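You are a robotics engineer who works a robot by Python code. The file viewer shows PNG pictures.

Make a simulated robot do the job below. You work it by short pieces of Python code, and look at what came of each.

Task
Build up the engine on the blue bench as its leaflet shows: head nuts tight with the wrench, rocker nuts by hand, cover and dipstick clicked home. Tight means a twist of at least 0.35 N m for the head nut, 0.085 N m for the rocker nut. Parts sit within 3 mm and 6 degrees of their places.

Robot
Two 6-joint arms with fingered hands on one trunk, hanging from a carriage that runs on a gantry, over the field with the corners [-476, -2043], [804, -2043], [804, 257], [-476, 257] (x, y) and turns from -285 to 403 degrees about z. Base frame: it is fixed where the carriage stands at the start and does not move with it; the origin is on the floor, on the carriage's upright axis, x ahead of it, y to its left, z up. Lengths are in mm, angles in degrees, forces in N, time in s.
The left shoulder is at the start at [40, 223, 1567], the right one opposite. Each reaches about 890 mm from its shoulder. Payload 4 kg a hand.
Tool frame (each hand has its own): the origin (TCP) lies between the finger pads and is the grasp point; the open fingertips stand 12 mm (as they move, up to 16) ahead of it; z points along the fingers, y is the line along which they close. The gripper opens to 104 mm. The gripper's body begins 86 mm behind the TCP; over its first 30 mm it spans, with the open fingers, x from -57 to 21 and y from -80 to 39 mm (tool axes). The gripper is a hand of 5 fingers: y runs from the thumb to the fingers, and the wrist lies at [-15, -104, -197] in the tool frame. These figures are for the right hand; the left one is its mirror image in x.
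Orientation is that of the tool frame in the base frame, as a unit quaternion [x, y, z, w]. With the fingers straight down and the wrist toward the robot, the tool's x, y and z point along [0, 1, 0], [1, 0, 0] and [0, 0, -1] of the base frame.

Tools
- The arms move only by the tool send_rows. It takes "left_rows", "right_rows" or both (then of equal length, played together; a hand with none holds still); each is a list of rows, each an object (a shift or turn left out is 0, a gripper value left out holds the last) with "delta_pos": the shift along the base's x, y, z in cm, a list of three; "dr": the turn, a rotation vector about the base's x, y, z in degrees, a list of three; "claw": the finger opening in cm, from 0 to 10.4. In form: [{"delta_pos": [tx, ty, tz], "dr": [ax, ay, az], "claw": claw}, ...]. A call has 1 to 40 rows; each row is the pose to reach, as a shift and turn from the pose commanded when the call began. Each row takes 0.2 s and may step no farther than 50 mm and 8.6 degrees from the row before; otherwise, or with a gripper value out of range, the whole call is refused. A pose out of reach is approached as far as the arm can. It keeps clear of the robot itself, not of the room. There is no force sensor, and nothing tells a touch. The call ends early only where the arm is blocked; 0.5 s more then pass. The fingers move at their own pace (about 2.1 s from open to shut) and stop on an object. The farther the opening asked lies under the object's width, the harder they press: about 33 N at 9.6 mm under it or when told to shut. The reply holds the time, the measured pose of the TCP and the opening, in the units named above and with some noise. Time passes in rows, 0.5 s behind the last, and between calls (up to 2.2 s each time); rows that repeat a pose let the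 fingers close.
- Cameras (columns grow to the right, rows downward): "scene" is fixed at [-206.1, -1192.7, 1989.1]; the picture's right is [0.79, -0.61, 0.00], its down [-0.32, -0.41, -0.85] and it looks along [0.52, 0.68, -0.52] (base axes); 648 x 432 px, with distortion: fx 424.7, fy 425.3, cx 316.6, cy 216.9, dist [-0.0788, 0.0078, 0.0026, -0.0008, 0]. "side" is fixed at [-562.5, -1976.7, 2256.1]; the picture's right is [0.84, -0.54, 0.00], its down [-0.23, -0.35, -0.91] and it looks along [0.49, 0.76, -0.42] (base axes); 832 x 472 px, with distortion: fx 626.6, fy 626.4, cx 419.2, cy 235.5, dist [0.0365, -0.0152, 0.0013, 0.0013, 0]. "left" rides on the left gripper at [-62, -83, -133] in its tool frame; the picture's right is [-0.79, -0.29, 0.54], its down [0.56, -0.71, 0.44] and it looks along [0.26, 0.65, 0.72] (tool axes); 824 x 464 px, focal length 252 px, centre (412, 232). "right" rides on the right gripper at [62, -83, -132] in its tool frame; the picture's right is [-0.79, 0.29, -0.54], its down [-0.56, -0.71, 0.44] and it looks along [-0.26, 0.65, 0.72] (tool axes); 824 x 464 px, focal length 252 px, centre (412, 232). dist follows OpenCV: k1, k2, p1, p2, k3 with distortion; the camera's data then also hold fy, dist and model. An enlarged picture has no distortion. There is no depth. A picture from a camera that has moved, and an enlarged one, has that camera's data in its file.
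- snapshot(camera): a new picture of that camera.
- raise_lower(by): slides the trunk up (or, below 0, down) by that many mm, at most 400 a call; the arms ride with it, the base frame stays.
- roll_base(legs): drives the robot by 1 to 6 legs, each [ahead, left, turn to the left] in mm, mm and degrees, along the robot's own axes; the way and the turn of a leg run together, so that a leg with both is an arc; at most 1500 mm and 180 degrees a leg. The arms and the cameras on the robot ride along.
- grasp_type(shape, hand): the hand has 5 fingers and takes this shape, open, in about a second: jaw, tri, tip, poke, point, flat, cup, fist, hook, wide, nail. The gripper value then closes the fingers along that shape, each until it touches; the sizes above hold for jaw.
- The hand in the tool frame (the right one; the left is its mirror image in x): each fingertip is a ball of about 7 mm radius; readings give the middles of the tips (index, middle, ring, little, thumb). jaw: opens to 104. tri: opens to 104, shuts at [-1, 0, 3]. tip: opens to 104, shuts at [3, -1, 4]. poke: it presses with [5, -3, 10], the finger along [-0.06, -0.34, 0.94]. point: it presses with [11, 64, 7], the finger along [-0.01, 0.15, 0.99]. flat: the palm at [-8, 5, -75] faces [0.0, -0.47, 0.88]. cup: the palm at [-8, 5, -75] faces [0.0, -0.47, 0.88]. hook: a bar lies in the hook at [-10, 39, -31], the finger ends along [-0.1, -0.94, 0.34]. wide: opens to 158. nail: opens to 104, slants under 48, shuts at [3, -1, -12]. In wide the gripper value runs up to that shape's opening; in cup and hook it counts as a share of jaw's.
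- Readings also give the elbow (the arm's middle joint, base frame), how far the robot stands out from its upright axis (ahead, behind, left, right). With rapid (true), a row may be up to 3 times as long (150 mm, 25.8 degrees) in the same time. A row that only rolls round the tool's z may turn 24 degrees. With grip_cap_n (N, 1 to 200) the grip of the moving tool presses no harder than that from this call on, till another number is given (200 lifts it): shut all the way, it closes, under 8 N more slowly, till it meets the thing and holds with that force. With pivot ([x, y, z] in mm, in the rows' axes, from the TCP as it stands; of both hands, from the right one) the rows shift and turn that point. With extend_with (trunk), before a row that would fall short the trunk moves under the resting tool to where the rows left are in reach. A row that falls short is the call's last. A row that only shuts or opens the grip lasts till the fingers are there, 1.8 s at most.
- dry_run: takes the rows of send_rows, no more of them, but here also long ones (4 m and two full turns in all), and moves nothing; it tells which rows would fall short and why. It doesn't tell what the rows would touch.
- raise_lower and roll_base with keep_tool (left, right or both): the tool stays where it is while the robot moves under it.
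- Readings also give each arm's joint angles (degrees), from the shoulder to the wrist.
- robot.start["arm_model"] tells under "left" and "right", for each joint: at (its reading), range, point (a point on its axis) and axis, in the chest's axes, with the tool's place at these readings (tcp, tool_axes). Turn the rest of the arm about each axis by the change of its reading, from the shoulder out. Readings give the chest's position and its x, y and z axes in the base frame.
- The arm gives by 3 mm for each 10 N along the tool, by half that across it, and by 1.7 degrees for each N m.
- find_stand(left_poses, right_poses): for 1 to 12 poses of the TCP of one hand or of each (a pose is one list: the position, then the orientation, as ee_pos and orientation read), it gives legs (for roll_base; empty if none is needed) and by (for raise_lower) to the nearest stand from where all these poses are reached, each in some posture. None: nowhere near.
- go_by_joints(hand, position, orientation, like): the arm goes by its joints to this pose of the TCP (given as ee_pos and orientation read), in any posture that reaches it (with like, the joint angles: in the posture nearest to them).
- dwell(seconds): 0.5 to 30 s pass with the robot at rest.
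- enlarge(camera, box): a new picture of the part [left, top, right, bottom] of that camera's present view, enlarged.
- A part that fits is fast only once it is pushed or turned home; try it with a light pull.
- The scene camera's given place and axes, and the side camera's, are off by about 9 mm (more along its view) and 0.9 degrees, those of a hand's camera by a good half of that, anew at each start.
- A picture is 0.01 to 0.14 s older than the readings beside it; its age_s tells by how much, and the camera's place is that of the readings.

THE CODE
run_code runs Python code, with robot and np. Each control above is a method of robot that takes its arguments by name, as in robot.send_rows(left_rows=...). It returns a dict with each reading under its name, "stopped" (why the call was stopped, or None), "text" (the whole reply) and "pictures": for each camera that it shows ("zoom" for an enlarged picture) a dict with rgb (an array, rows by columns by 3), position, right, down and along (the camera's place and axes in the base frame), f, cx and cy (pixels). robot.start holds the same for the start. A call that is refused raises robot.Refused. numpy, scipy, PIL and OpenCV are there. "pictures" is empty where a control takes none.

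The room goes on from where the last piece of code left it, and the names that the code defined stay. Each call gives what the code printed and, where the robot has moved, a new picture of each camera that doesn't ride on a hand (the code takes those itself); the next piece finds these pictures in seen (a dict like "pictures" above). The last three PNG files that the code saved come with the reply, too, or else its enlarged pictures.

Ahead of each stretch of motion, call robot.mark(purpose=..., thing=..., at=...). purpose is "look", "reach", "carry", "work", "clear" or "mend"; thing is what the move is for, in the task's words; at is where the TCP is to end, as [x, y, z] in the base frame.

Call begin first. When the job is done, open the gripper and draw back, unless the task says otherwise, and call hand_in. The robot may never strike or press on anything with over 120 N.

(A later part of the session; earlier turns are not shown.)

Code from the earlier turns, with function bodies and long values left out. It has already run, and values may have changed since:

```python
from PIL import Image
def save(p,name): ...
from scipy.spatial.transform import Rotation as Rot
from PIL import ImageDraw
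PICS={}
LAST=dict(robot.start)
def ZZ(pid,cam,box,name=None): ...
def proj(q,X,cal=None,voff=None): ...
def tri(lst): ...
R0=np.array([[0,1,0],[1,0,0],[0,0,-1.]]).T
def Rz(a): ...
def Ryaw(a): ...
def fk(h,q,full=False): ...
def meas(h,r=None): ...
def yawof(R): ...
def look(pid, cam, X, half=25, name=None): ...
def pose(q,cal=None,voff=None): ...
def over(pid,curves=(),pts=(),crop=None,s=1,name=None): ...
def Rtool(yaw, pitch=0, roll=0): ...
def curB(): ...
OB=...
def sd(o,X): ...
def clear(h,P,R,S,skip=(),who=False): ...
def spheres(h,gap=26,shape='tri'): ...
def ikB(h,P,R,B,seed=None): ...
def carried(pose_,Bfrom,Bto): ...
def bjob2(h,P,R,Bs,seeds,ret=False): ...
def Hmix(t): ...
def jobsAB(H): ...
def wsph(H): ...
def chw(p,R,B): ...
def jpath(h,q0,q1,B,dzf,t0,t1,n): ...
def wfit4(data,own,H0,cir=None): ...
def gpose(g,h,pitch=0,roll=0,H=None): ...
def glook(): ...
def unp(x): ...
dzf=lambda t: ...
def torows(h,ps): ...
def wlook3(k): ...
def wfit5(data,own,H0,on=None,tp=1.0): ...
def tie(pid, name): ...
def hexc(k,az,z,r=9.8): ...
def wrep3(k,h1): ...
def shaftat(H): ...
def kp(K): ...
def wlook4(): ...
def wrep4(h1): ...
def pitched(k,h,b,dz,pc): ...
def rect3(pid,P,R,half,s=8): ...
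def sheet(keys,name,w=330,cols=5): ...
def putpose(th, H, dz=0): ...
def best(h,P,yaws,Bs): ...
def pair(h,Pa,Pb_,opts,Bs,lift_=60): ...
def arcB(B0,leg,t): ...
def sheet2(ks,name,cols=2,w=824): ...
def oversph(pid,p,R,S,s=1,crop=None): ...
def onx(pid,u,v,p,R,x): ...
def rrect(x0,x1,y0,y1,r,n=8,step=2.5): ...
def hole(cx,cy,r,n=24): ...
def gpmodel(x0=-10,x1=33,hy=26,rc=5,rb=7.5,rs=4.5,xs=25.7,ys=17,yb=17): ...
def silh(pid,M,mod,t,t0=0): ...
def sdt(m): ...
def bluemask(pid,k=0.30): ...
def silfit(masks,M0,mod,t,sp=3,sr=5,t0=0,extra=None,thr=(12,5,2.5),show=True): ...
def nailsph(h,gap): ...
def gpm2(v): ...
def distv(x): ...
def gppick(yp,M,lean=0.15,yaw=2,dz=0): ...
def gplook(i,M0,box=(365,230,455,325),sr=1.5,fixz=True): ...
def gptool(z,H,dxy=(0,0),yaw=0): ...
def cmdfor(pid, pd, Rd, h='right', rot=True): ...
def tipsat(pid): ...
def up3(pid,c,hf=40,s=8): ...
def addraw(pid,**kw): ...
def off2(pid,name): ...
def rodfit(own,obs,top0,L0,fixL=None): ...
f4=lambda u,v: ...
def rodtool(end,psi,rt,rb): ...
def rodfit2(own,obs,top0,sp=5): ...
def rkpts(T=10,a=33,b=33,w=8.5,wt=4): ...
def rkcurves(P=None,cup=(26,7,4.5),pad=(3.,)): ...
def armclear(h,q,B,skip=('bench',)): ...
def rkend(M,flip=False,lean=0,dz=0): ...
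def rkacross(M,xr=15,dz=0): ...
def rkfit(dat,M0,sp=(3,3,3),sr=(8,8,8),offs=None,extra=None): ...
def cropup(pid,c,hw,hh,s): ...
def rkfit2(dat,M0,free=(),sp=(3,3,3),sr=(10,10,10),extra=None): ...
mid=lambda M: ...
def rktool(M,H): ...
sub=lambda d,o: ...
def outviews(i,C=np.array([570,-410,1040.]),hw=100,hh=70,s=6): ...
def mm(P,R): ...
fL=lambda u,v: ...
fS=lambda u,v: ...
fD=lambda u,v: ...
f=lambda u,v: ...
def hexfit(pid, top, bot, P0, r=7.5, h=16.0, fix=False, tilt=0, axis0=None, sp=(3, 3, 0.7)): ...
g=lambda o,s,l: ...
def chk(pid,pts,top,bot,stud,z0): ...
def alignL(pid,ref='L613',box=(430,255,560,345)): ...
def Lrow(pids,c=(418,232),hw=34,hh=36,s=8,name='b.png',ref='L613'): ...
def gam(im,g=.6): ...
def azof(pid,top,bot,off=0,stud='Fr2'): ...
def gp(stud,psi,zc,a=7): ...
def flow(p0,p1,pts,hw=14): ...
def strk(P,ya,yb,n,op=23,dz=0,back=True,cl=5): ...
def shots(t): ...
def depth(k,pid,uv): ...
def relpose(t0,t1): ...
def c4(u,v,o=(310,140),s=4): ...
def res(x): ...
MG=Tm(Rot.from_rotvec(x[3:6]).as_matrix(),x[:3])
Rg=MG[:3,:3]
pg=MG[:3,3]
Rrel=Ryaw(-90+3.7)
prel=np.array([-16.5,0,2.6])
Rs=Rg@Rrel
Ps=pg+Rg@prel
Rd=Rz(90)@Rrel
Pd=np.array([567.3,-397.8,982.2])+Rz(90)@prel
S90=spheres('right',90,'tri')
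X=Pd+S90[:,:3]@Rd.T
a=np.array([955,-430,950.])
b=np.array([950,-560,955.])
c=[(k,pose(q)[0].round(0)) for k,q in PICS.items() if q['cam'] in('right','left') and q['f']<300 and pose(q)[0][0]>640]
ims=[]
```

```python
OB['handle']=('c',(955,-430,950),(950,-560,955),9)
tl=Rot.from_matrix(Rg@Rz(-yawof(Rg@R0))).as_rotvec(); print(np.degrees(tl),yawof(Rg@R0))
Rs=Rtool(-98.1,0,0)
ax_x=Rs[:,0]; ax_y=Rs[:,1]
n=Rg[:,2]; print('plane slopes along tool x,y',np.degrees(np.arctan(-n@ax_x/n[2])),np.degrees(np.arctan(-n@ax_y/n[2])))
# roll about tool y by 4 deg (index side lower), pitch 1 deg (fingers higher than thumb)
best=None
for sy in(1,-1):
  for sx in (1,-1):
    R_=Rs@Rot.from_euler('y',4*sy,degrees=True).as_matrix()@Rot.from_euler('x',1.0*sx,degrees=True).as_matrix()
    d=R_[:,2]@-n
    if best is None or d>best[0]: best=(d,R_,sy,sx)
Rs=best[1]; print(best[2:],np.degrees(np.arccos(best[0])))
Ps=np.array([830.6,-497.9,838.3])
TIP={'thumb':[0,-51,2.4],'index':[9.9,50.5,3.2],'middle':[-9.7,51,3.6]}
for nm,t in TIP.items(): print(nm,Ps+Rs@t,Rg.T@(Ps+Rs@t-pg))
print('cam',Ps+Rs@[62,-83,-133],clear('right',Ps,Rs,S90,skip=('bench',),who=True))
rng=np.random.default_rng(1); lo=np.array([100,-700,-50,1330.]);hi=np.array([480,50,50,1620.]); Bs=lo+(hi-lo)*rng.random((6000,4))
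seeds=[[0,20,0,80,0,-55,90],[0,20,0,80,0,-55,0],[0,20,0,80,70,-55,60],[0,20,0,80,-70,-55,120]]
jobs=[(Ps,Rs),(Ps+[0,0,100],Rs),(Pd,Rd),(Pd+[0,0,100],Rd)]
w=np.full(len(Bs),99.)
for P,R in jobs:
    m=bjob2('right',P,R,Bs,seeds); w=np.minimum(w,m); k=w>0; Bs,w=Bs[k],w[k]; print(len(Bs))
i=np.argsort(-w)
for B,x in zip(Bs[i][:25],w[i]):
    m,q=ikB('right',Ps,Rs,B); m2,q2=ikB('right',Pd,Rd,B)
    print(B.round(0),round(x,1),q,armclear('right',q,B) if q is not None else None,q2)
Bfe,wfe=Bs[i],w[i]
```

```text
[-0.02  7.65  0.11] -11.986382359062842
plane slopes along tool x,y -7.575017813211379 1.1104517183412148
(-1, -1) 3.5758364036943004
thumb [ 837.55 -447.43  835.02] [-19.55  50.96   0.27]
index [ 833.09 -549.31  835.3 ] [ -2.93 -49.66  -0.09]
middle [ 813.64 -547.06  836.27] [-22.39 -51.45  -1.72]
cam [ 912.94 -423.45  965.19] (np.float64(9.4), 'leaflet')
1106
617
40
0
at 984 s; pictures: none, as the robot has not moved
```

```python
rng=np.random.default_rng(2); lo=np.array([50,-950,-90,1300.]);hi=np.array([620,250,90,1660.]); Bs=lo+(hi-lo)*rng.random((14000,4))
import time; t0=time.time()
mS,qS=bjob2('right',Ps,Rs,Bs,seeds,True); mD,qD=bjob2('right',Pd,Rd,Bs,seeds,True)
print(time.time()-t0,(mS>0).sum(),(mD>0).sum(),((mS>0)&(mD>0)).sum())
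w=np.minimum(mS,mD); i=np.argsort(-w)[:25]
for j in i: print(Bs[j].round(0),round(mS[j]),round(mD[j]),qS[j].round(0),qD[j].round(0),armclear('right',qS[j],Bs[j]))
```

```text
9.466512203216553 1611 1710 58
[ 171. -668.   88. 1438.] 14 13 [ 13.  39.   0.  37.  29. -97. 152.] [-21.   3.   0. 124. -34. -98.  79.] (22.0, 'leaflet')
[ 181. -544.   86. 1508.] 16 13 [  3.  37.   0.  31.  32. -83. 148.] [-44.   0.   0. 122. -38. -76.  91.] (22.0, 'leaflet')
[ 443.    6.  -21. 1454.] 14 9 [ 30.  -3.   0.  32. -46. -66.  99.] [-53.  55.   0. 131.  20. -32.  19.] (1.0, 'leaflet')
[ 536.    7.  -31. 1500.] 9 13 [ 24.  -7.   0.  31. -55. -57. 100.] [-49.  47.   0. 126.  39. -33. -13.] (-3.0, 'leaflet')
[ 131. -505.   83. 1458.] 19 8 [ -0.  43.   0.  37.  36. -87. 145.] [-52.  19.   0. 132. -26. -82.  99.] (22.0, 'leaflet')
[ 353. -122.    0. 1492.] 10 8 [ 29.   0.   0.  25. -40. -70. 116.] [-50.  11.   0. 132.   4. -45.   5.] (15.0, 'leaflet')
[ 176. -529.   89. 1515.] 7 13 [  3.  38.   0.  22.  35. -77. 145.] [-49.   4.   0. 121. -36. -74.  98.] (22.0, 'leaflet')
[ 618.   25.  -42. 1530.] 7 17 [ 24.  -9.   0.  22. -64. -47. 103.] [-41.  47.   0. 118.  60. -38. -39.] (-7.0, 'leaflet')
[ 214. -408.   72. 1543.] 18 7 [  2.  30.   0.  33.  21. -77. 145.] [-55.  -6.   0. 116. -47. -53.  90.] (22.0, 'leaflet')
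[ 451. -168.   -9. 1546.] 6 7 [ 21. -10.   0.  23. -54. -65. 124.] [-54.  -6.   0. 127.  13. -38. -27.] (17.0, 'leaflet')
[ 562.  128.  -45. 1398.] 10 6 [ 39.  -9.   0.  26. -50. -57.  82.] [-19.  63.   0. 120.  74. -52. -28.] (-19.0, 'leaflet')
[ 617.  -24.  -29. 1585.] 6 7 [ 17.  -4.   0.  21. -63. -47. 117.] [-55.  38.   0. 113.  52. -21. -37.] (2.0, 'leaflet')
[ 164. -672.   82. 1398.] 5 10 [  18.   37.    0.   43.   23. -106.  151.] [ -13.   -2.    0.  126.  -39. -101.   66.] (22.0, 'leaflet')
[ 514.   -5.  -33. 1465.] 5 8 [ 25. -12.   0.  36. -56. -62.  96.] [-43.  43.   0. 132.  38. -45. -13.] (-3.0, 'leaflet')
[ 551.    8.  -35. 1462.] 5 9 [ 20. -11.   0.  44. -54. -62.  90.] [-51.  57.   0. 131.  38. -32.  -6.] (-9.0, 'leaflet')
[ 271. -274.   42. 1549.] 13 5 [ 15.  18.   0.  28.  -9. -74. 134.] [-57.  -5.   0. 115. -43. -33.  65.] (22.0, 'leaflet')
[ 100. -544.   70. 1387.] 6 5 [ 33.  35.   0.  21.   7. -93. 135.] [-24.  12.   0. 135. -24. -98.  66.] (22.0, 'leaflet')
[ 150. -660.   82. 1387.] 5 8 [  18.   39.    0.   44.   24. -106.  150.] [ -14.    2.    0.  128.  -36. -103.   66.] (22.0, 'leaflet')
[ 588.   37.  -31. 1519.] 13 5 [ 19.  -3.   0.  35. -51. -54.  98.] [-57.  58.   0. 119.  44. -16. -12.] (-8.0, 'leaflet')
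[ 428.   -9.  -23. 1437.] 11 5 [ 33.  -7.   0.  30. -49. -67.  99.] [-42.  44.   0. 135.  29. -48.   4.] (2.0, 'leaflet')
[ 342. -129.   -3. 1474.] 7 4 [ 33.  -3.   0.  22. -42. -71. 116.] [-44.   6.   0. 136.   6. -54.  -3.] (16.0, 'leaflet')
[ 136. -524.   72. 1409.] 9 4 [  12.   38.    0.   48.   21. -102.  144.] [-32.   4.   0. 136. -31. -90.  66.] (22.0, 'leaflet')
[ 522.  -99.  -24. 1537.] 4 9 [ 17. -12.   0.  31. -60. -60. 113.] [-53.  16.   0. 128.  27. -40. -28.] (10.0, 'leaflet')
[ 517.  111.  -47. 1332.] 4 14 [ 43. -15.   0.  29. -51. -65.  78.] [ -2.  48.   0. 126.  66. -77. -21.] (-19.0, 'leaflet')
[ 487. -161.   -7. 1576.] 8 4 [ 16.  -7.   0.  24. -53. -62. 127.] [-58.  -2.   0. 120.  15. -26. -24.] (17.0, 'leaflet')
at 984 s; pictures: none, as the robot has not moved
```

```python
for pid in ['L285','L536','R523f','R655','R656y','R657y','R700']: print(pid,pose(PICS[pid])[0].round(1),PICS[pid]['f'])
save(PICS['L285'],'a.png'); save(PICS['R657y'],'b.png')
im,o=cropup('L536',(450,195),135,70,5); Image.fromarray(im).save('c.png'); print(o)
```

```text
L285 [ 450.1 -443.4 1140.5] 1169.4
L536 [ 383.9  471.1 1127.5] 1480.2
R523f [ 498.8 -310.9 1190.8] 252.0
R655 [ 468.3 -356.8 1174.7] 252.0
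R656y [ 468.3 -356.8 1174.7] 1461.7
R657y [ 469.5 -354.5 1174.6] 1461.7
R700 [ 540.3 -316.3 1173.1] 252.0
[315 125]
at 984 s; pictures: a.png, b.png, c.png
```

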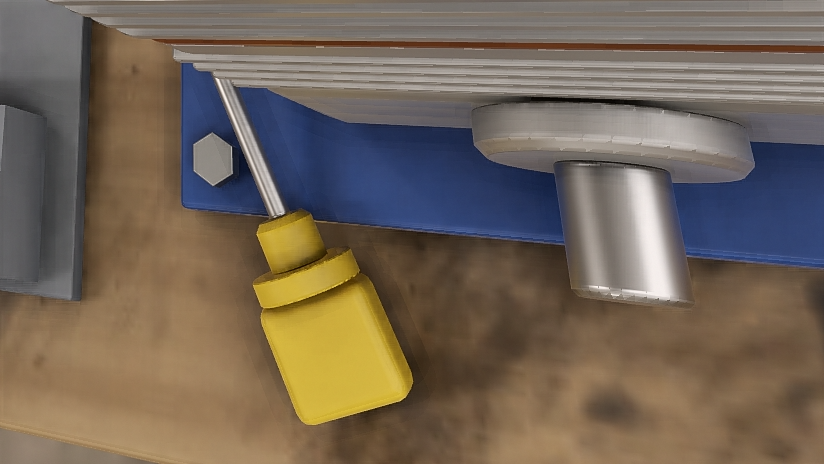

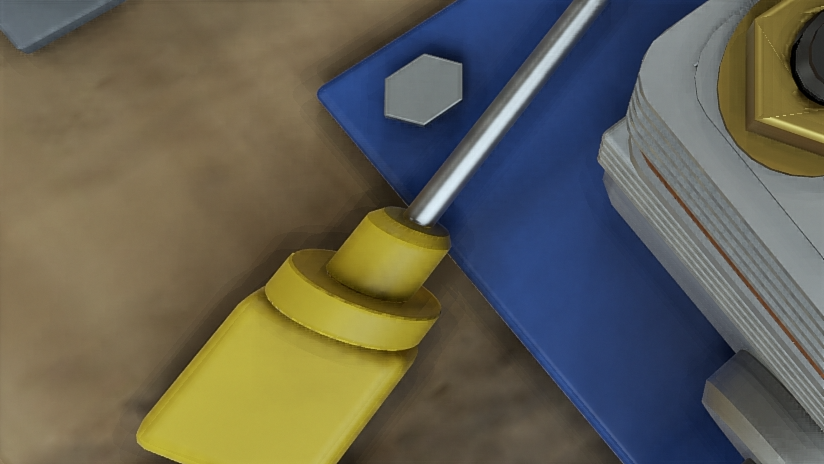

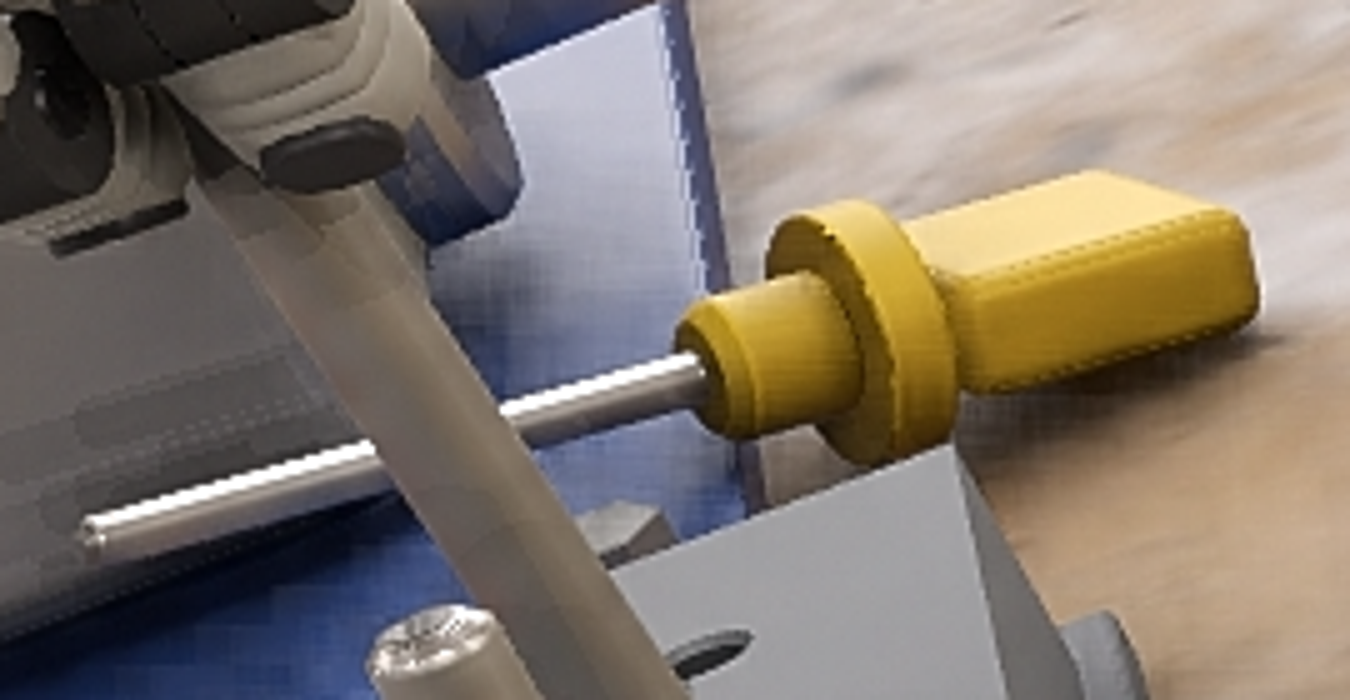

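```python
J=tri([('L285',280,213),('R657y',423,218),('L536',315+700/5,125+378/5)])
T_=tri([('L536',315+90/5,125+537/5),('R523f',160.5,342.5),('R655',237.5,310),('R700',214,422)])
print(J,T_,np.linalg.norm(T_-J),(T_-J)/np.linalg.norm(T_-J))
def dipmodel(M,d):
    rodL,plugL,plugR,colL,colR,hL,hW,hT=d
    th=np.linspace(0,2*np.pi,120); C=lambda z,r:np.c_[r*np.cos(th),r*np.sin(th),z+0*th]
    # frame: origin at the underside of the collar, z toward the handle, y along the handle's width
    cs=[C(-plugL-rodL,2.5),C(-plugL,2.5),C(-plugL+2,plugR),C(0,plugR),C(0,colR),C(colL,colR)]
    for sx in(1,-1):
        P=np.array([[sx*hT/2,-hW/2,colL],[sx*hT/2,-hW/2,colL+hL],[sx*hT/2,hW/2,colL+hL],[sx*hT/2,hW/2,colL]])
        cs+=[np.linspace(P[i],P[i+1],60) for i in range(3)]
    return [c@M[:3,:3].T+M[:3,3] for c in cs]
u=(J-T_)/np.linalg.norm(T_-J); yv=np.cross(u,[0,0,1.]); yv/=np.linalg.norm(yv); xv=np.cross(yv,u)
DD=[np.linalg.norm(T_-J),14,8,6,14,30,30,12]
MD=np.eye(4); MD[:3,:3]=np.c_[xv,yv,u]; MD[:3,3]=J+u*14
def showdip(MD,DD):
    cs=dipmodel(MD,DD)
    a=np.array(over('L285',cs,crop=(180,130,480,440),s=2.5)); b=np.array(over('R657y',cs,crop=(110,154,480,464),s=2.5)); c=np.array(over('L536',cs,crop=(315,125,585,265),s=6))
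    top=np.hstack([a,b]); c=np.pad(c,((0,0),(0,top.shape[1]-c.shape[1]),(0,0)))
    Image.fromarray(np.vstack([top,c])).save('a.png')
showdip(MD,DD)
```

```text
[ 467.65 -323.06  835.33] [ 510.97 -307.48  848.24] 47.81388728666252 [0.91 0.33 0.27]
at 984 s; pictures: a.png
```

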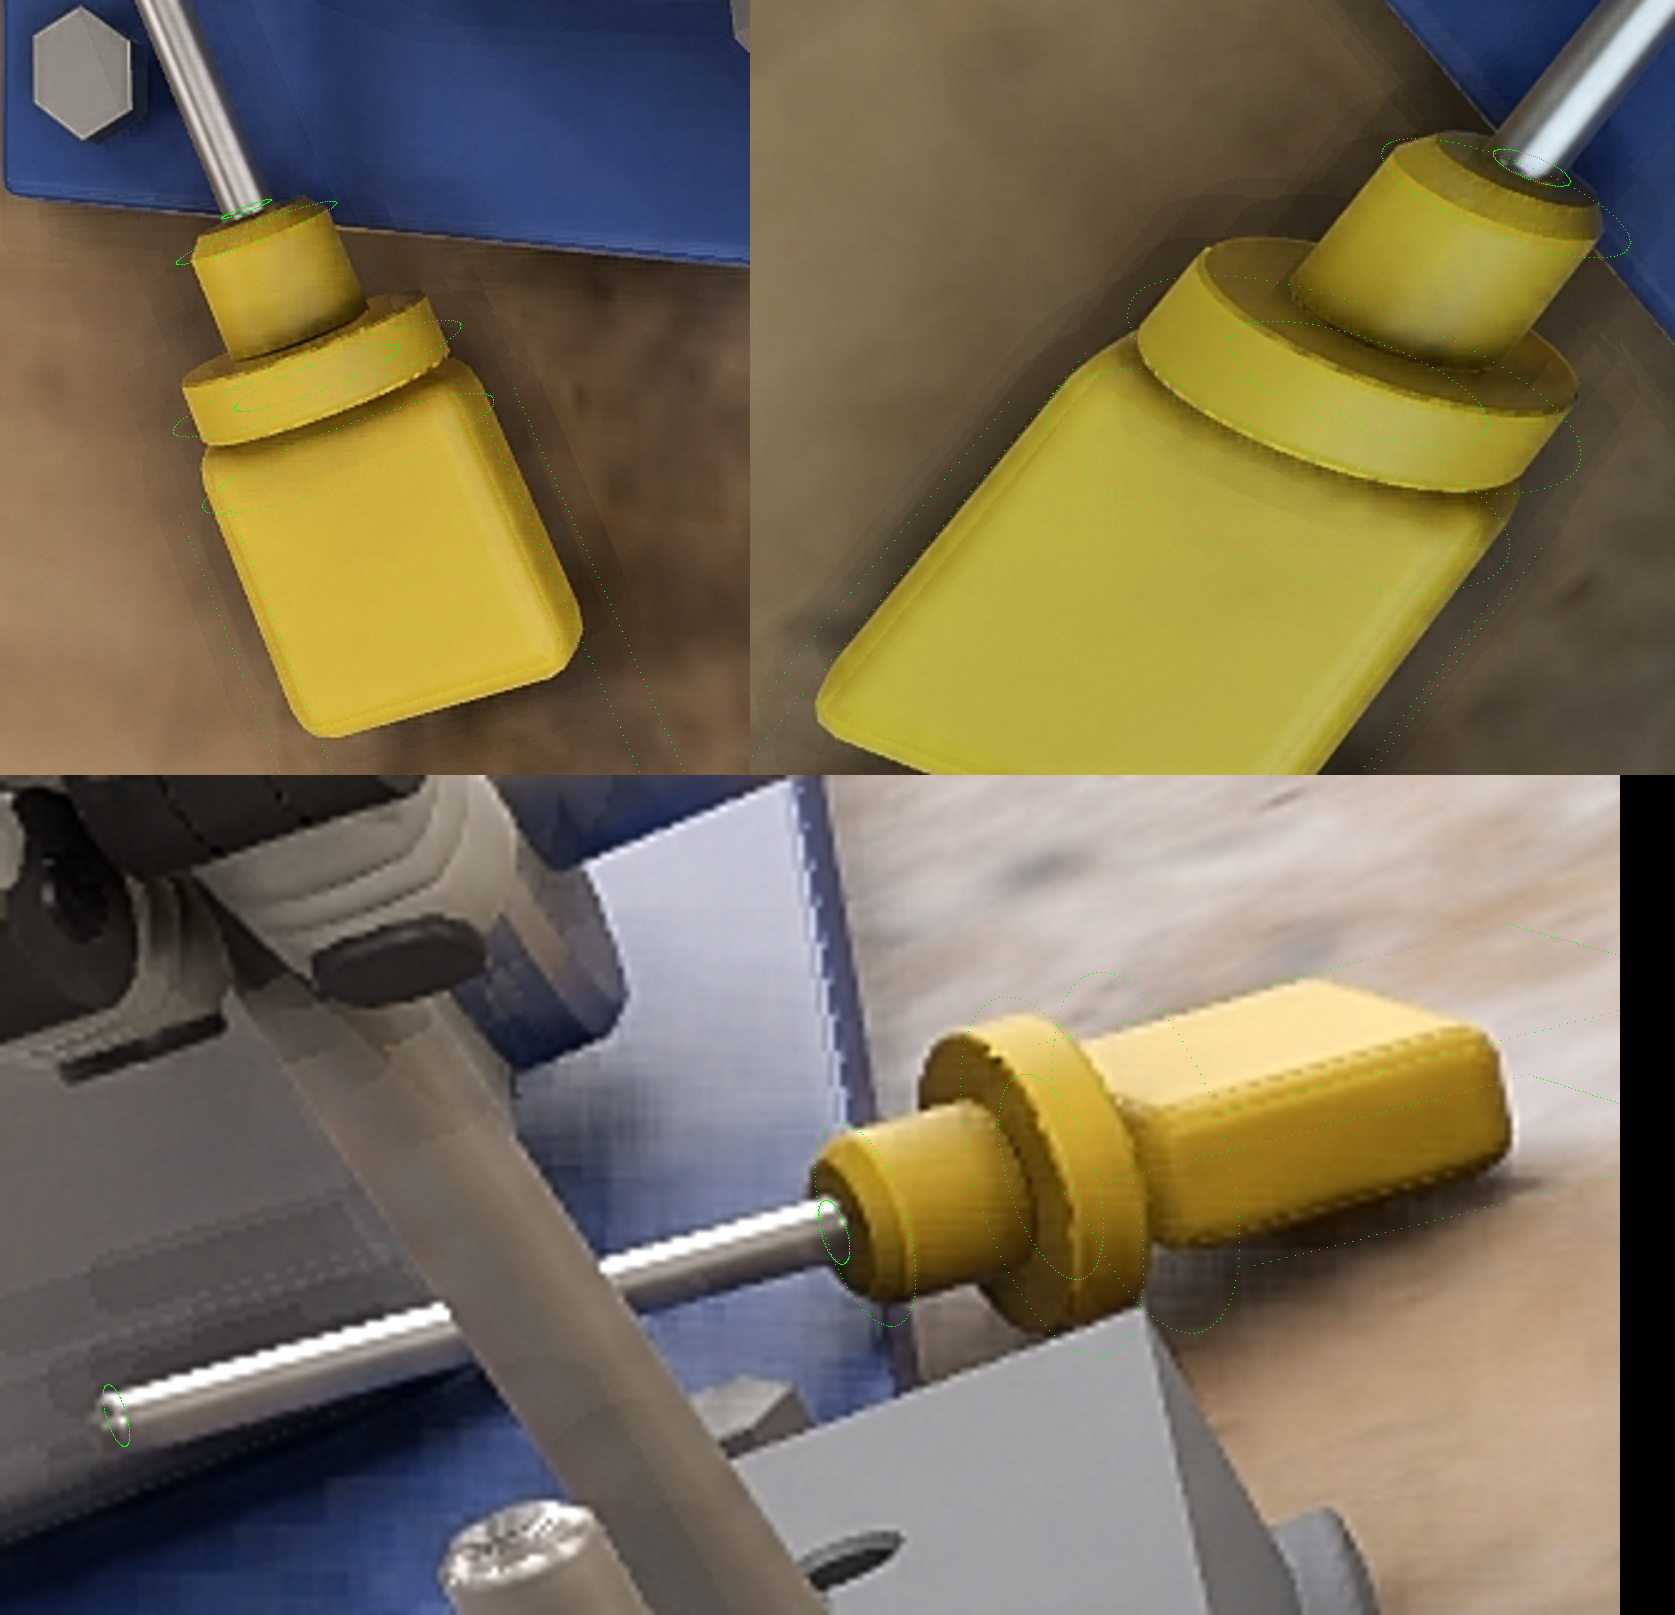

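```python
DD=[47.8,11,6.6,5,12,24,26,10]
MD[:3,3]=J+u*11
def showdip(MD,DD):
    cs=dipmodel(MD,DD); cs=[(c,(255,0,255)) for c in cs]
    a=np.array(over('L285',cs,crop=(180,130,480,440),s=2)); b=np.array(over('R657y',cs,crop=(110,154,480,464),s=2)); c=np.array(over('L536',cs,crop=(315,125,585,265),s=4))
    top=np.hstack([a,b]); c=np.pad(c,((0,0),(0,top.shape[1]-c.shape[1]),(0,0)))
    Image.fromarray(np.vstack([top,c])).save('a.png')
showdip(MD,DD); print(MD)
```

```text
[[  -0.25   -0.34   -0.91  457.68]
 [  -0.09    0.94   -0.33 -326.64]
 [   0.96    0.     -0.27  832.36]
 [   0.      0.      0.      1.  ]]
at 984 s; pictures: a.png
```

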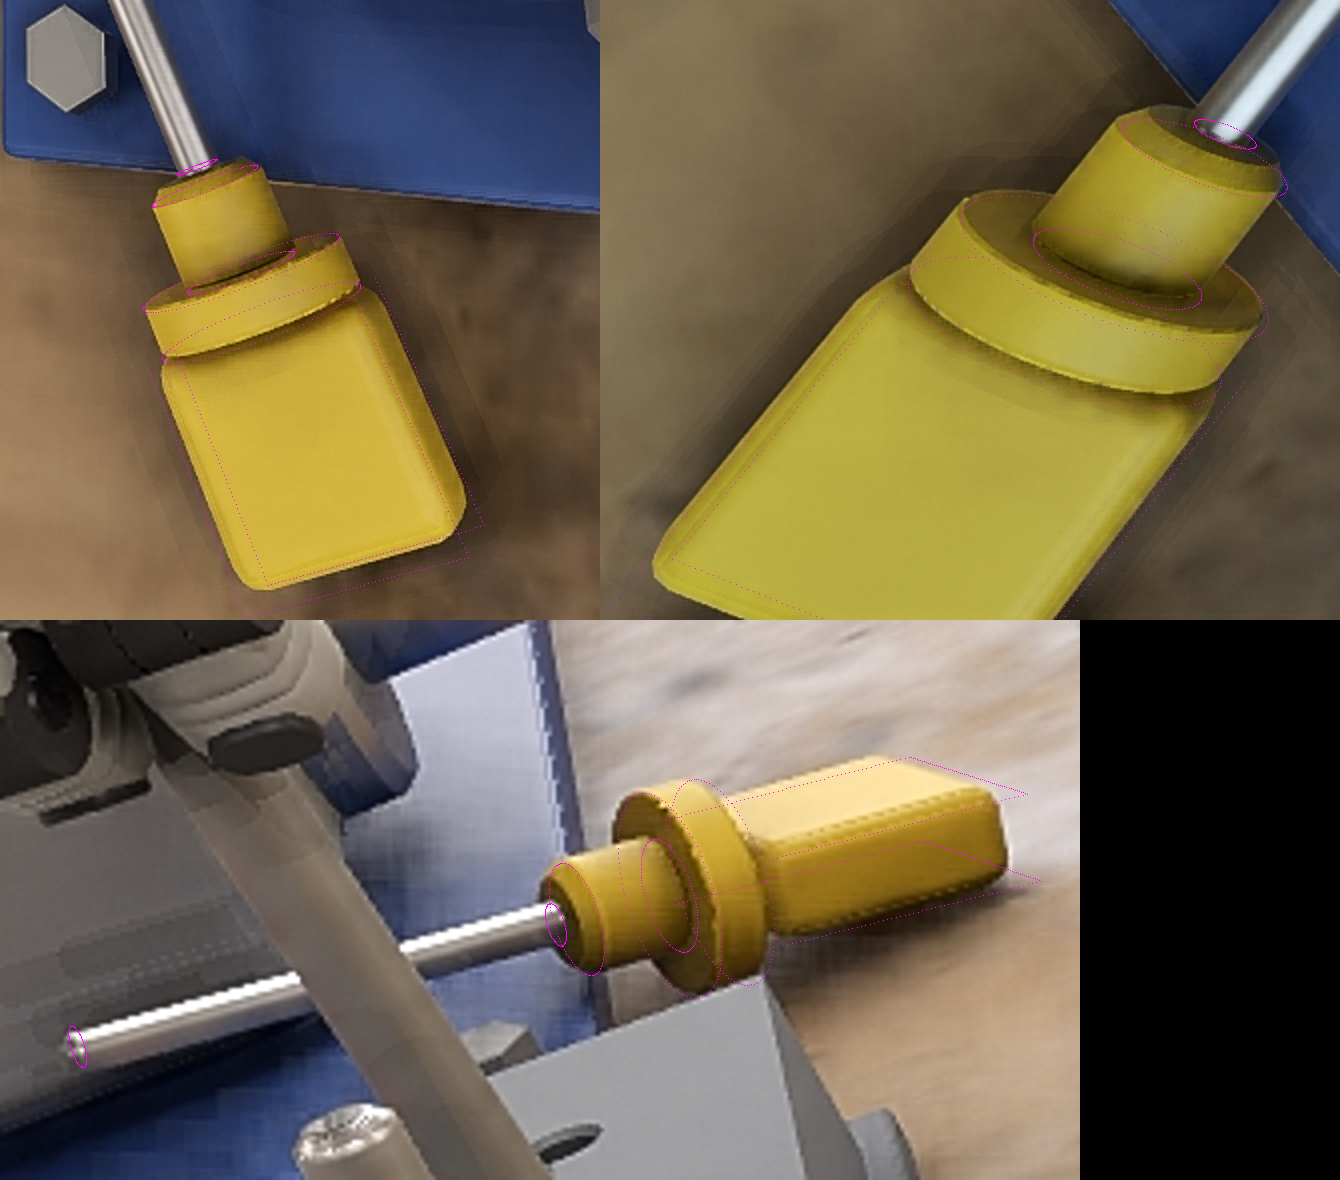

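```python
DD=[47.8,11,6.6,5,12,22,26,10]
Hc=MD[:3,3]+u*15
rod=-u
def dipR(beta):   # pinch across the width, fingers tilted toward the rod tip by beta from vertical
    az=np.degrees(np.arctan2(rod[1],rod[0])); return Rz(az)@Rot.from_euler('y',-beta,degrees=True).as_matrix()@Ryaw(90)
def dipRd(beta,psi):
    al=90+15.6-beta; return Rz(psi)@Rot.from_euler('x',al,degrees=True).as_matrix()@Ryaw(0)
for b_ in (20,50): print(dipR(b_).T@rod,dipRd(b_,0).T@[0,0,-1])
TB=np.array([513.7,-483.6,920.2])
rng=np.random.default_rng(3); lo=np.array([-150,-800,-40,1280.]);hi=np.array([420,200,100,1640.]); Bs=lo+(hi-lo)*rng.random((9000,4))
seeds2=[[0,20,0,80,0,-55,0],[0,20,0,80,70,-55,-90],[0,20,0,80,-70,-55,60],[0,20,0,80,0,-55,-100],[0,20,0,80,0,-55,100]]
M_={}
t0=time.time()
M_['gd']=np.minimum(bjob2('right',Pd,Rd,Bs,seeds2),bjob2('right',Pd+[0,0,90],Rd,Bs,seeds2))
for ps_ in (0,-90,90):
    M_['cp',ps_]=bjob2('right',[661,-548,885],Ryaw(ps_+12),Bs,seeds2); M_['cd',ps_]=np.minimum(bjob2('right',[567,-398,1045],Ryaw(ps_),Bs,seeds2),bjob2('right',[567,-398,1120],Ryaw(ps_),Bs,seeds2))
for b_ in (20,35,50,65,78):
    M_['dp',b_]=bjob2('right',Hc,dipR(b_),Bs,seeds2); M_['dd',b_]=np.minimum(bjob2('right',TB+[0,0,25],dipRd(b_,0),Bs,seeds2),bjob2('right',TB+[0,0,85],dipRd(b_,0),Bs,seeds2))
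print(time.time()-t0)
for k,v in M_.items(): print(k,(v>3).sum())
for b_ in (20,35,50,65,78):
    w=np.minimum(M_['dp',b_],M_['dd',b_]); j=np.argsort(-w)[:3]; print('dip',b_,(w>3).sum(),[(Bs[i].round(0).tolist(),round(w[i])) for i in j])
    w=np.minimum.reduce([w,M_['gd'],np.max([np.minimum(M_['cp',p],M_['cd',p]) for p in(0,-90,90)],0)]); j=np.argsort(-w)[:3]; print('  all',b_,(w>3).sum(),[(Bs[i].round(0).tolist(),round(w[i])) for i in j])
for p in (0,-90,90):
    w=np.minimum.reduce([M_['gd'],M_['cp',p],M_['cd',p]]); j=np.argsort(-w)[:5]; print('g+c',p,(w>3).sum(),[(Bs[i].round(0).tolist(),round(w[i])) for i in j])
```

```text
[-1.    0.    0.08] [-1.    0.    0.08]
[-0.83  0.    0.56] [-0.83  0.    0.56]
145.83358907699585
gd 1335
('cp', 0) 2023
('cd', 0) 1144
('cp', -90) 1880
('cd', -90) 368
('cp', 90) 1555
('cd', 90) 768
('dp', 20) 1935
('dd', 20) 1133
('dp', 35) 1515
('dd', 35) 1269
('dp', 50) 1227
('dd', 50) 1272
('dp', 65) 1043
('dd', 65) 1274
('dp', 78) 1036
('dd', 78) 1396
dip 20 330 [([73.0, -787.0, 88.0, 1435.0], 21), ([-1.0, -774.0, 77.0, 1331.0], 20), ([-24.0, -648.0, 77.0, 1473.0], 19)]
  all 20 127 [([-12.0, -720.0, 67.0, 1451.0], 15), ([-138.0, -762.0, 72.0, 1409.0], 14), ([-129.0, -800.0, 74.0, 1394.0], 14)]
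dip 35 426 [([236.0, -70.0, -20.0, 1431.0], 22), ([-142.0, -381.0, 28.0, 1477.0], 21), ([-98.0, -282.0, 21.0, 1484.0], 21)]
  all 35 154 [([-2.0, -214.0, 14.0, 1493.0], 17), ([37.0, -126.0, 7.0, 1458.0], 16), ([56.0, -219.0, 16.0, 1530.0], 16)]
dip 50 391 [([-69.0, -80.0, -8.0, 1312.0], 26), ([-94.0, -94.0, -8.0, 1318.0], 24), ([-128.0, -213.0, 11.0, 1416.0], 23)]
  all 50 128 [([-111.0, -389.0, 29.0, 1445.0], 16), ([-2.0, -214.0, 14.0, 1493.0], 14), ([-142.0, -658.0, 52.0, 1361.0], 14)]
dip 65 355 [([-76.0, -191.0, 2.0, 1315.0], 23), ([-47.0, -171.0, -3.0, 1304.0], 21), ([259.0, -194.0, -2.0, 1554.0], 20)]
  all 65 82 [([-94.0, -370.0, 33.0, 1421.0], 12), ([-129.0, -513.0, 36.0, 1400.0], 12), ([-148.0, -389.0, 34.0, 1379.0], 12)]
dip 78 287 [([311.0, -98.0, -26.0, 1496.0], 24), ([77.0, -187.0, 3.0, 1507.0], 24), ([112.0, -171.0, -2.0, 1516.0], 24)]
  all 78 62 [([8.0, -247.0, 19.0, 1476.0], 18), ([-2.0, -214.0, 14.0, 1493.0], 17), ([-91.0, -382.0, 34.0, 1491.0], 16)]
g+c 0 421 [([-31.0, -204.0, 19.0, 1485.0], 23), ([-104.0, -623.0, 57.0, 1501.0], 22), ([-91.0, -382.0, 34.0, 1491.0], 22), ([-106.0, -352.0, 37.0, 1482.0], 22), ([-87.0, -734.0, 65.0, 1493.0], 22)]
g+c -90 19 [([414.0, 127.0, -30.0, 1510.0], 12), ([330.0, 16.0, 0.0, 1615.0], 9), ([389.0, -9.0, -8.0, 1596.0], 9), ([255.0, 14.0, -10.0, 1548.0], 9), ([357.0, 124.0, -32.0, 1465.0], 9)]
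g+c 90 117 [([-37.0, -721.0, 63.0, 1463.0], 21), ([14.0, -639.0, 64.0, 1526.0], 19), ([39.0, -633.0, 65.0, 1518.0], 17), ([101.0, -704.0, 78.0, 1591.0], 17), ([64.0, -576.0, 64.0, 1597.0], 17)]
at 984 s; pictures: none, as the robot has not moved
```

```python
B0=curB(); print(B0)
Lp=meas('left'); qL=np.array(LAST['left_joint angles']); SL=spheres('left',22,'tri')
rng=np.random.default_rng(4); lo=np.array([150,-520,-10,1470.]);hi=np.array([460,-80,35,1530.]); Bs=lo+(hi-lo)*rng.random((2500,4))
mS,qS=bjob2('right',Ps,Rs,Bs,seeds[:2],True); mS2=bjob2('right',Ps+[-10,0,110],Rs,Bs,seeds[:2]); w=np.minimum(mS,mS2)
out=[]
for j in np.where(w>9)[0]:
    B=Bs[j]; lc=clear('left',*carried(Lp,B0,B),SL,who=True)
    if lc[0]<70: continue
    ac=armclear('right',qS[j],B); la=armclear('left',qL,B)
    out.append((np.hypot(B[0]-B0[0],B[1]-B0[1])+np.hypot(B[0]-70,B[1]+140)+4*abs(B[2]-3),B.round(0),round(w[j]),qS[j].round(0),ac,lc,la))
for o in sorted(out,key=lambda o:o[0])[:14]: print(round(o[0]),*o[1:])
lo=np.array([-20,-260,-8,1460.]);hi=np.array([180,-20,18,1530.]); Bs=lo+(hi-lo)*rng.random((700,4))
sd2=seeds2[:3]
J_={'gd':(Pd,Rd),'gd2':(Pd+[0,0,100],Rd),'cp':([661,-548,880],Ryaw(12)),'cd':([567,-398,1040],Ryaw(0)),'cd2':([567,-398,1135],Ryaw(0))}
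for b_ in(35,50,70): J_['dp%d'%b_]=(Hc,dipR(b_)); J_['dd%d'%b_]=(TB+[0,0,25],dipRd(b_,0)); J_['de%d'%b_]=(TB+[0,0,85],dipRd(b_,0))
J_['t0']=(TB+[0,0,20],dipRd(90,0)); J_['t1']=(TB+[0,0,20],dipRd(90,55)); J_['t2']=(TB+[0,0,20],dipRd(90,-55))
M_={k:bjob2('right',P,R,Bs,sd2) for k,(P,R) in J_.items()}
base=np.minimum.reduce([M_[k] for k in('gd','gd2','cp','cd','cd2','t0')])
for b_ in(35,50,70):
    w=np.minimum.reduce([base]+[M_[k+str(b_)] for k in('dp','dd','de')])
    for j in np.argsort(-w)[:4]: print(b_,Bs[j].round(0),{k:round(v[j]) for k,v in M_.items()})
```

```text
[np.float64(206.4), np.float64(25.0), np.float64(-1.8738408739232557), np.float64(1514.7)]
427 [ 234. -119.   32. 1477.] 10 [ 19.  26.   0.  31.  -7. -74. 118.] (16.0, 'leaflet') (np.float64(306.6), 'bench') (607.0, 'holder')
430 [ 254. -105.   29. 1483.] 11 [ 18.  25.   0.  33.  -9. -74. 118.] (16.0, 'leaflet') (np.float64(314.6), 'bench') (583.0, 'leaflet')
431 [ 277.  -95.   23. 1474.] 10 [ 18.  21.   0.  39. -14. -77. 115.] (16.0, 'leaflet') (np.float64(298.9), 'bench') (524.0, 'leaflet')
445 [ 274. -100.   27. 1497.] 12 [ 18.  23.   0.  32. -12. -72. 118.] (15.0, 'leaflet') (np.float64(321.3), 'bench') (562.0, 'leaflet')
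447 [ 292.  -94.   21. 1504.] 12 [ 22.  19.   0.  27. -18. -68. 118.] (14.0, 'leaflet') (np.float64(314.2), 'leaflet') (517.0, 'leaflet')
448 [ 290.  -96.   22. 1481.] 10 [ 16.  20.   0.  41. -15. -77. 116.] (16.0, 'leaflet') (np.float64(301.3), 'bench') (514.0, 'leaflet')
450 [ 299. -128.   14. 1482.] 12 [ 26.  10.   0.  31. -27. -74. 116.] (16.0, 'leaflet') (np.float64(217.7), 'leaflet') (418.0, 'leaflet')
454 [ 260. -155.   22. 1481.] 9 [ 26.  15.   0.  29. -21. -75. 119.] (17.0, 'leaflet') (np.float64(258.8), 'bench') (493.0, 'leaflet')
457 [ 270. -107.   30. 1510.] 12 [ 18.  24.   0.  27. -10. -68. 120.] (15.0, 'leaflet') (np.float64(332.2), 'bench') (588.0, 'leaflet')
460 [ 257. -122.   32. 1483.] 9 [ 12.  26.   0.  42.  -5. -78. 120.] (18.0, 'leaflet') (np.float64(307.5), 'bench') (591.0, 'leaflet')
463 [ 303. -111.   18. 1503.] 13 [ 23.  15.   0.  30. -22. -71. 118.] (15.0, 'leaflet') (np.float64(272.2), 'leaflet') (475.0, 'leaflet')
465 [ 322. -109.   12. 1473.] 10 [ 21.  10.   0.  42. -26. -78. 113.] (16.0, 'leaflet') (np.float64(200.3), 'leaflet') (400.0, 'leaflet')
470 [ 306. -123.   17. 1484.] 10 [ 20.  13.   0.  40. -23. -78. 116.] (17.0, 'leaflet') (np.float64(244.7), 'leaflet') (445.0, 'leaflet')
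472 [ 273. -161.   20. 1493.] 10 [ 27.  13.   0.  25. -24. -73. 121.] (17.0, 'leaflet') (np.float64(261.0), 'bench') (474.0, 'leaflet')
35 [  45. -133.    7. 1489.] {'gd': 26, 'gd2': 25, 'cp': 25, 'cd': 23, 'cd2': 19, 'dp35': 28, 'dd35': 19, 'de35': 18, 'dp50': 9, 'dd50': 21, 'de50': 15, 'dp70': -99, 'dd70': 21, 'de70': 15, 't0': 27, 't1': 25, 't2': 25}
35 [  25. -199.   13. 1503.] {'gd': 21, 'gd2': 24, 'cp': 26, 'cd': 18, 'cd2': 20, 'dp35': 24, 'dd35': 24, 'de35': 19, 'dp50': 10, 'dd50': 22, 'de50': 16, 'dp70': -99, 'dd70': 23, 'de70': 19, 't0': 31, 't1': 25, 't2': 20}
35 [  -9. -230.   18. 1485.] {'gd': 23, 'gd2': 27, 'cp': 27, 'cd': 20, 'cd2': 18, 'dp35': 24, 'dd35': 22, 'de35': 17, 'dp50': 17, 'dd50': 20, 'de50': 14, 'dp70': -99, 'dd70': 21, 'de70': 17, 't0': 30, 't1': 24, 't2': 21}
35 [  78. -109.    2. 1474.] {'gd': 24, 'gd2': 21, 'cp': 33, 'cd': 21, 'cd2': 16, 'dp35': 29, 'dd35': 23, 'de35': 18, 'dp50': 10, 'dd50': 20, 'de50': 15, 'dp70': -99, 'dd70': 20, 'de70': 14, 't0': 26, 't1': 25, 't2': 24}
50 [  -5. -203.   10. 1468.] {'gd': 19, 'gd2': 21, 'cp': 27, 'cd': 16, 'cd2': 17, 'dp35': 22, 'dd35': 24, 'de35': 19, 'dp50': 19, 'dd50': 23, 'de50': 18, 'dp70': -99, 'dd70': 25, 'de70': 21, 't0': 32, 't1': 28, 't2': 17}
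50 [  23. -145.    7. 1464.] {'gd': 24, 'gd2': 25, 'cp': 26, 'cd': 21, 'cd2': 15, 'dp35': 27, 'dd35': 23, 'de35': 18, 'dp50': 16, 'dd50': 21, 'de50': 15, 'dp70': -99, 'dd70': 22, 'de70': 16, 't0': 28, 't1': 26, 't2': 23}
50 [   8. -185.    9. 1461.] {'gd': 20, 'gd2': 22, 'cp': 31, 'cd': 17, 'cd2': 15, 'dp35': 23, 'dd35': 23, 'de35': 18, 'dp50': 19, 'dd50': 22, 'de50': 16, 'dp70': -99, 'dd70': 24, 'de70': 19, 't0': 31, 't1': 27, 't2': 19}
50 [  -9. -230.   18. 1485.] {'gd': 23, 'gd2': 27, 'cp': 27, 'cd': 20, 'cd2': 18, 'dp35': 24, 'dd35': 22, 'de35': 17, 'dp50': 17, 'dd50': 20, 'de50': 14, 'dp70': -99, 'dd70': 21, 'de70': 17, 't0': 30, 't1': 24, 't2': 21}
70 [ 164. -217.   16. 1489.] {'gd': 15, 'gd2': 1, 'cp': 27, 'cd': 7, 'cd2': -4, 'dp35': 20, 'dd35': 3, 'de35': -58, 'dp50': 6, 'dd50': 7, 'de50': -38, 'dp70': -67, 'dd70': 4, 'de70': -3, 't0': 19, 't1': 17, 't2': 13}
70 [ 154. -225.   15. 1504.] {'gd': 13, 'gd2': 5, 'cp': 27, 'cd': 6, 'cd2': 0, 'dp35': 18, 'dd35': 9, 'de35': -4, 'dp50': 4, 'dd50': 18, 'de50': -99, 'dp70': -69, 'dd70': 8, 'de70': 4, 't0': 23, 't1': 21, 't2': 12}
70 [ 141. -219.   18. 1509.] {'gd': 18, 'gd2': 6, 'cp': 24, 'cd': 13, 'cd2': 0, 'dp35': 21, 'dd35': 4, 'de35': -60, 'dp50': 3, 'dd50': 9, 'de50': -41, 'dp70': -69, 'dd70': 4, 'de70': -2, 't0': 20, 't1': 18, 't2': 16}
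70 [ 170. -224.   15. 1513.] {'gd': 12, 'gd2': 4, 'cp': 25, 'cd': 5, 'cd2': -1, 'dp35': 18, 'dd35': 7, 'de35': -60, 'dp50': 0, 'dd50': 15, 'de50': -99, 'dp70': -70, 'dd70': 6, 'de70': 2, 't0': 21, 't1': 21, 't2': 12}
at 984 s; pictures: none, as the robot has not moved
```

```python
p,R=meas('right'); B=curB(); q=np.array(LAST['right_joint angles'])
Wr=p+R@[-15,-104,-197]
look('L701w','left',Wr+[0,0,-30],half=190)
def armsph(h,q,B):
    p,r,pts,axs=fk(h,np.array(q,float),True); W=np.array([chw(x,np.eye(3),B)[0] for x in pts])
    X=np.r_[np.linspace(W[1],W[3],8),np.linspace(W[3],W[5],10)]; rr=np.r_[np.full(8,58),np.linspace(58,45,10)]
    return np.c_[X,rr],W
def drawsph(pid,SS,s=2):
    q=PICS[pid]; I=Image.fromarray(q['rgb']); I=I.resize((I.width*s,I.height*s),Image.BICUBIC); d=ImageDraw.Draw(I); pc,Rc_=pose(q)
    for c in SS:
        X=c[:3]; v=X-pc; D=np.linalg.norm(v); v/=D; e1=np.cross(v,[0,0,1.]); e1/=np.linalg.norm(e1); e2=np.cross(v,e1); th=np.linspace(0,2*np.pi,90)
        for uu in proj(q,X+c[3]*(np.cos(th)[:,None]*e1+np.sin(th)[:,None]*e2))*s: d.point(tuple(uu),fill=(0,255,0))
    return I
A,W=armsph('right',q,B); S_=spheres('right',16,'tri'); S_=S_[S_[:,3]>17]
print(W.round(0),Wr)
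drawsph('L701w',np.r_[A[-4:],np.c_[p+S_[:,:3]@R.T,S_[:,3]]]).save('a.png')
```

```text
[[ 241. -129. 1515.]
 [ 239. -199. 1515.]
 [ 208. -243. 1426.]
 [ 163. -345. 1211.]
 [ 264. -341. 1192.]
 [ 477. -363. 1240.]
 [ 503. -383. 1196.]] [ 478.78 -362.72 1240.69]
at 984 s; pictures: a.png
```

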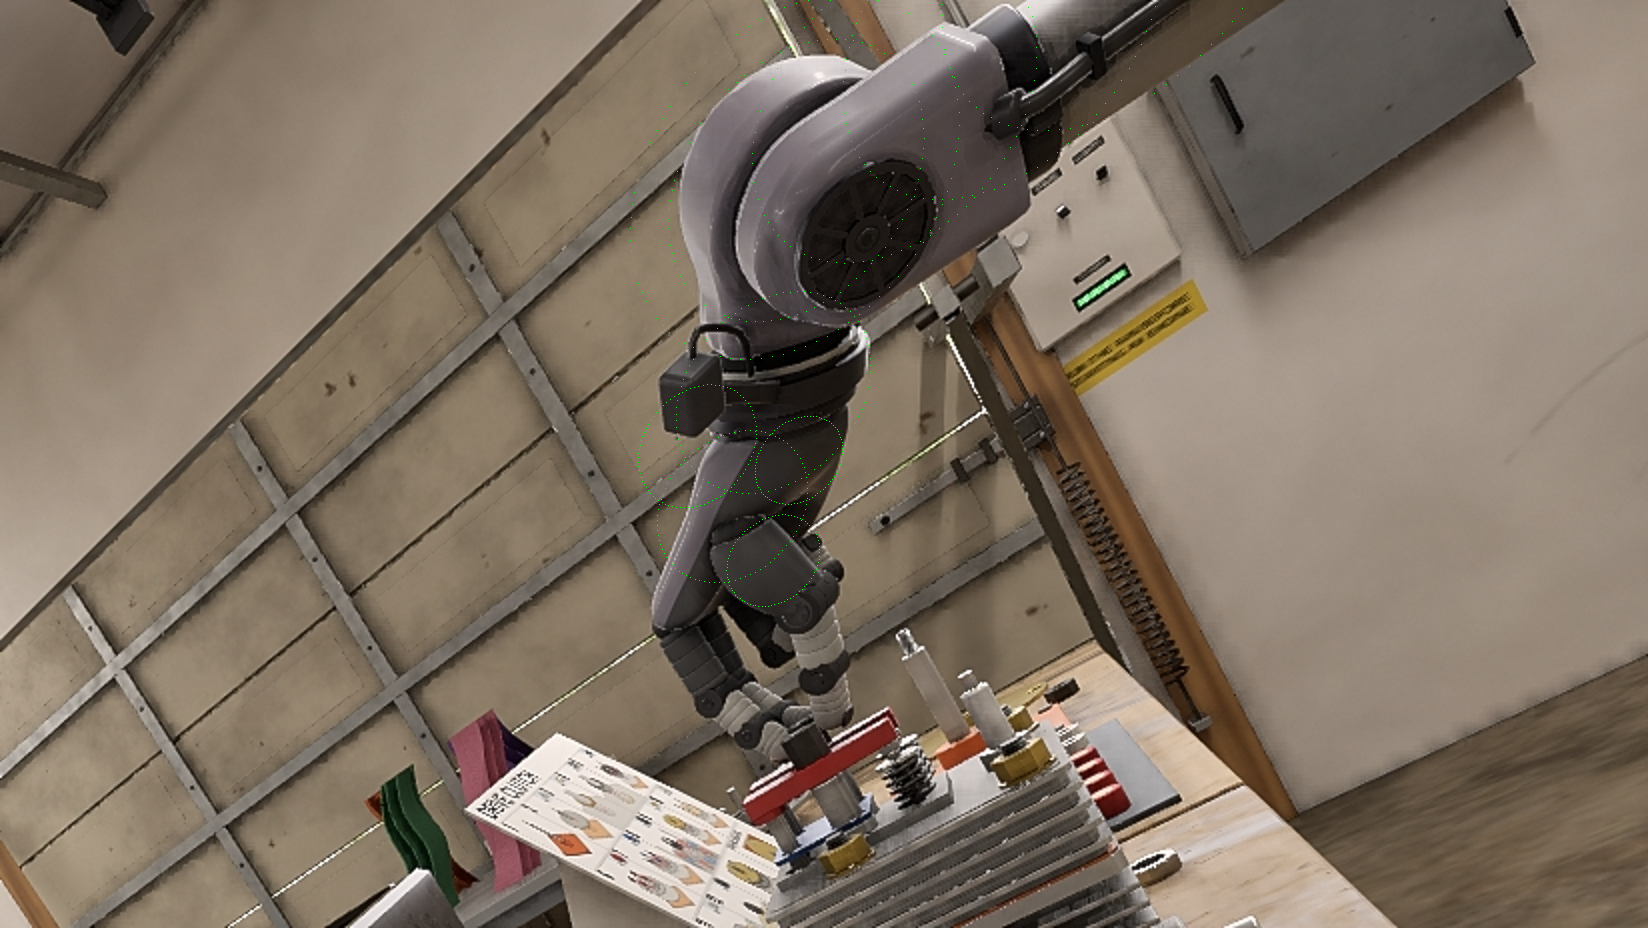

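```python
def armframe(h,q,B):
    p,r,pts,axs=fk(h,np.array(q,float),True); W=np.array([chw(x,np.eye(3),B)[0] for x in pts]); A=np.array([Rz(B[2])@a for a in axs]); return W,A
W,A=armframe('right',q,B); print(A.round(2))
ax=A[5]/np.linalg.norm(A[5]); fa=A[4]/np.linalg.norm(A[4])
for t in (-80,-70,-60,-50,0,50,60,70,80): print(t,(proj('L701w',Wr+ax*t)*2).round(0))
ZZ('S701w','scene',[290,215,390,290],'b.png'); ZZ('D701w','side',[380,230,490,300],'c.png')
print(proj('L701w',Wr)*2)
```

```text
[[-0.03 -1.    0.  ]
 [-0.95  0.03  0.32]
 [ 0.    0.    0.  ]
 [ 0.11 -0.91  0.41]
 [ 0.98  0.16  0.09]
 [ 0.1  -0.88  0.47]
 [ 0.47 -0.37 -0.8 ]]
-80 [848. 234.]
-70 [840. 228.]
-60 [832. 222.]
-50 [824. 216.]
0 [787. 189.]
50 [754. 165.]
60 [747. 160.]
70 [741. 156.]
80 [735. 151.]
[786.5  188.85]
at 984 s; pictures: b.png, c.png
```

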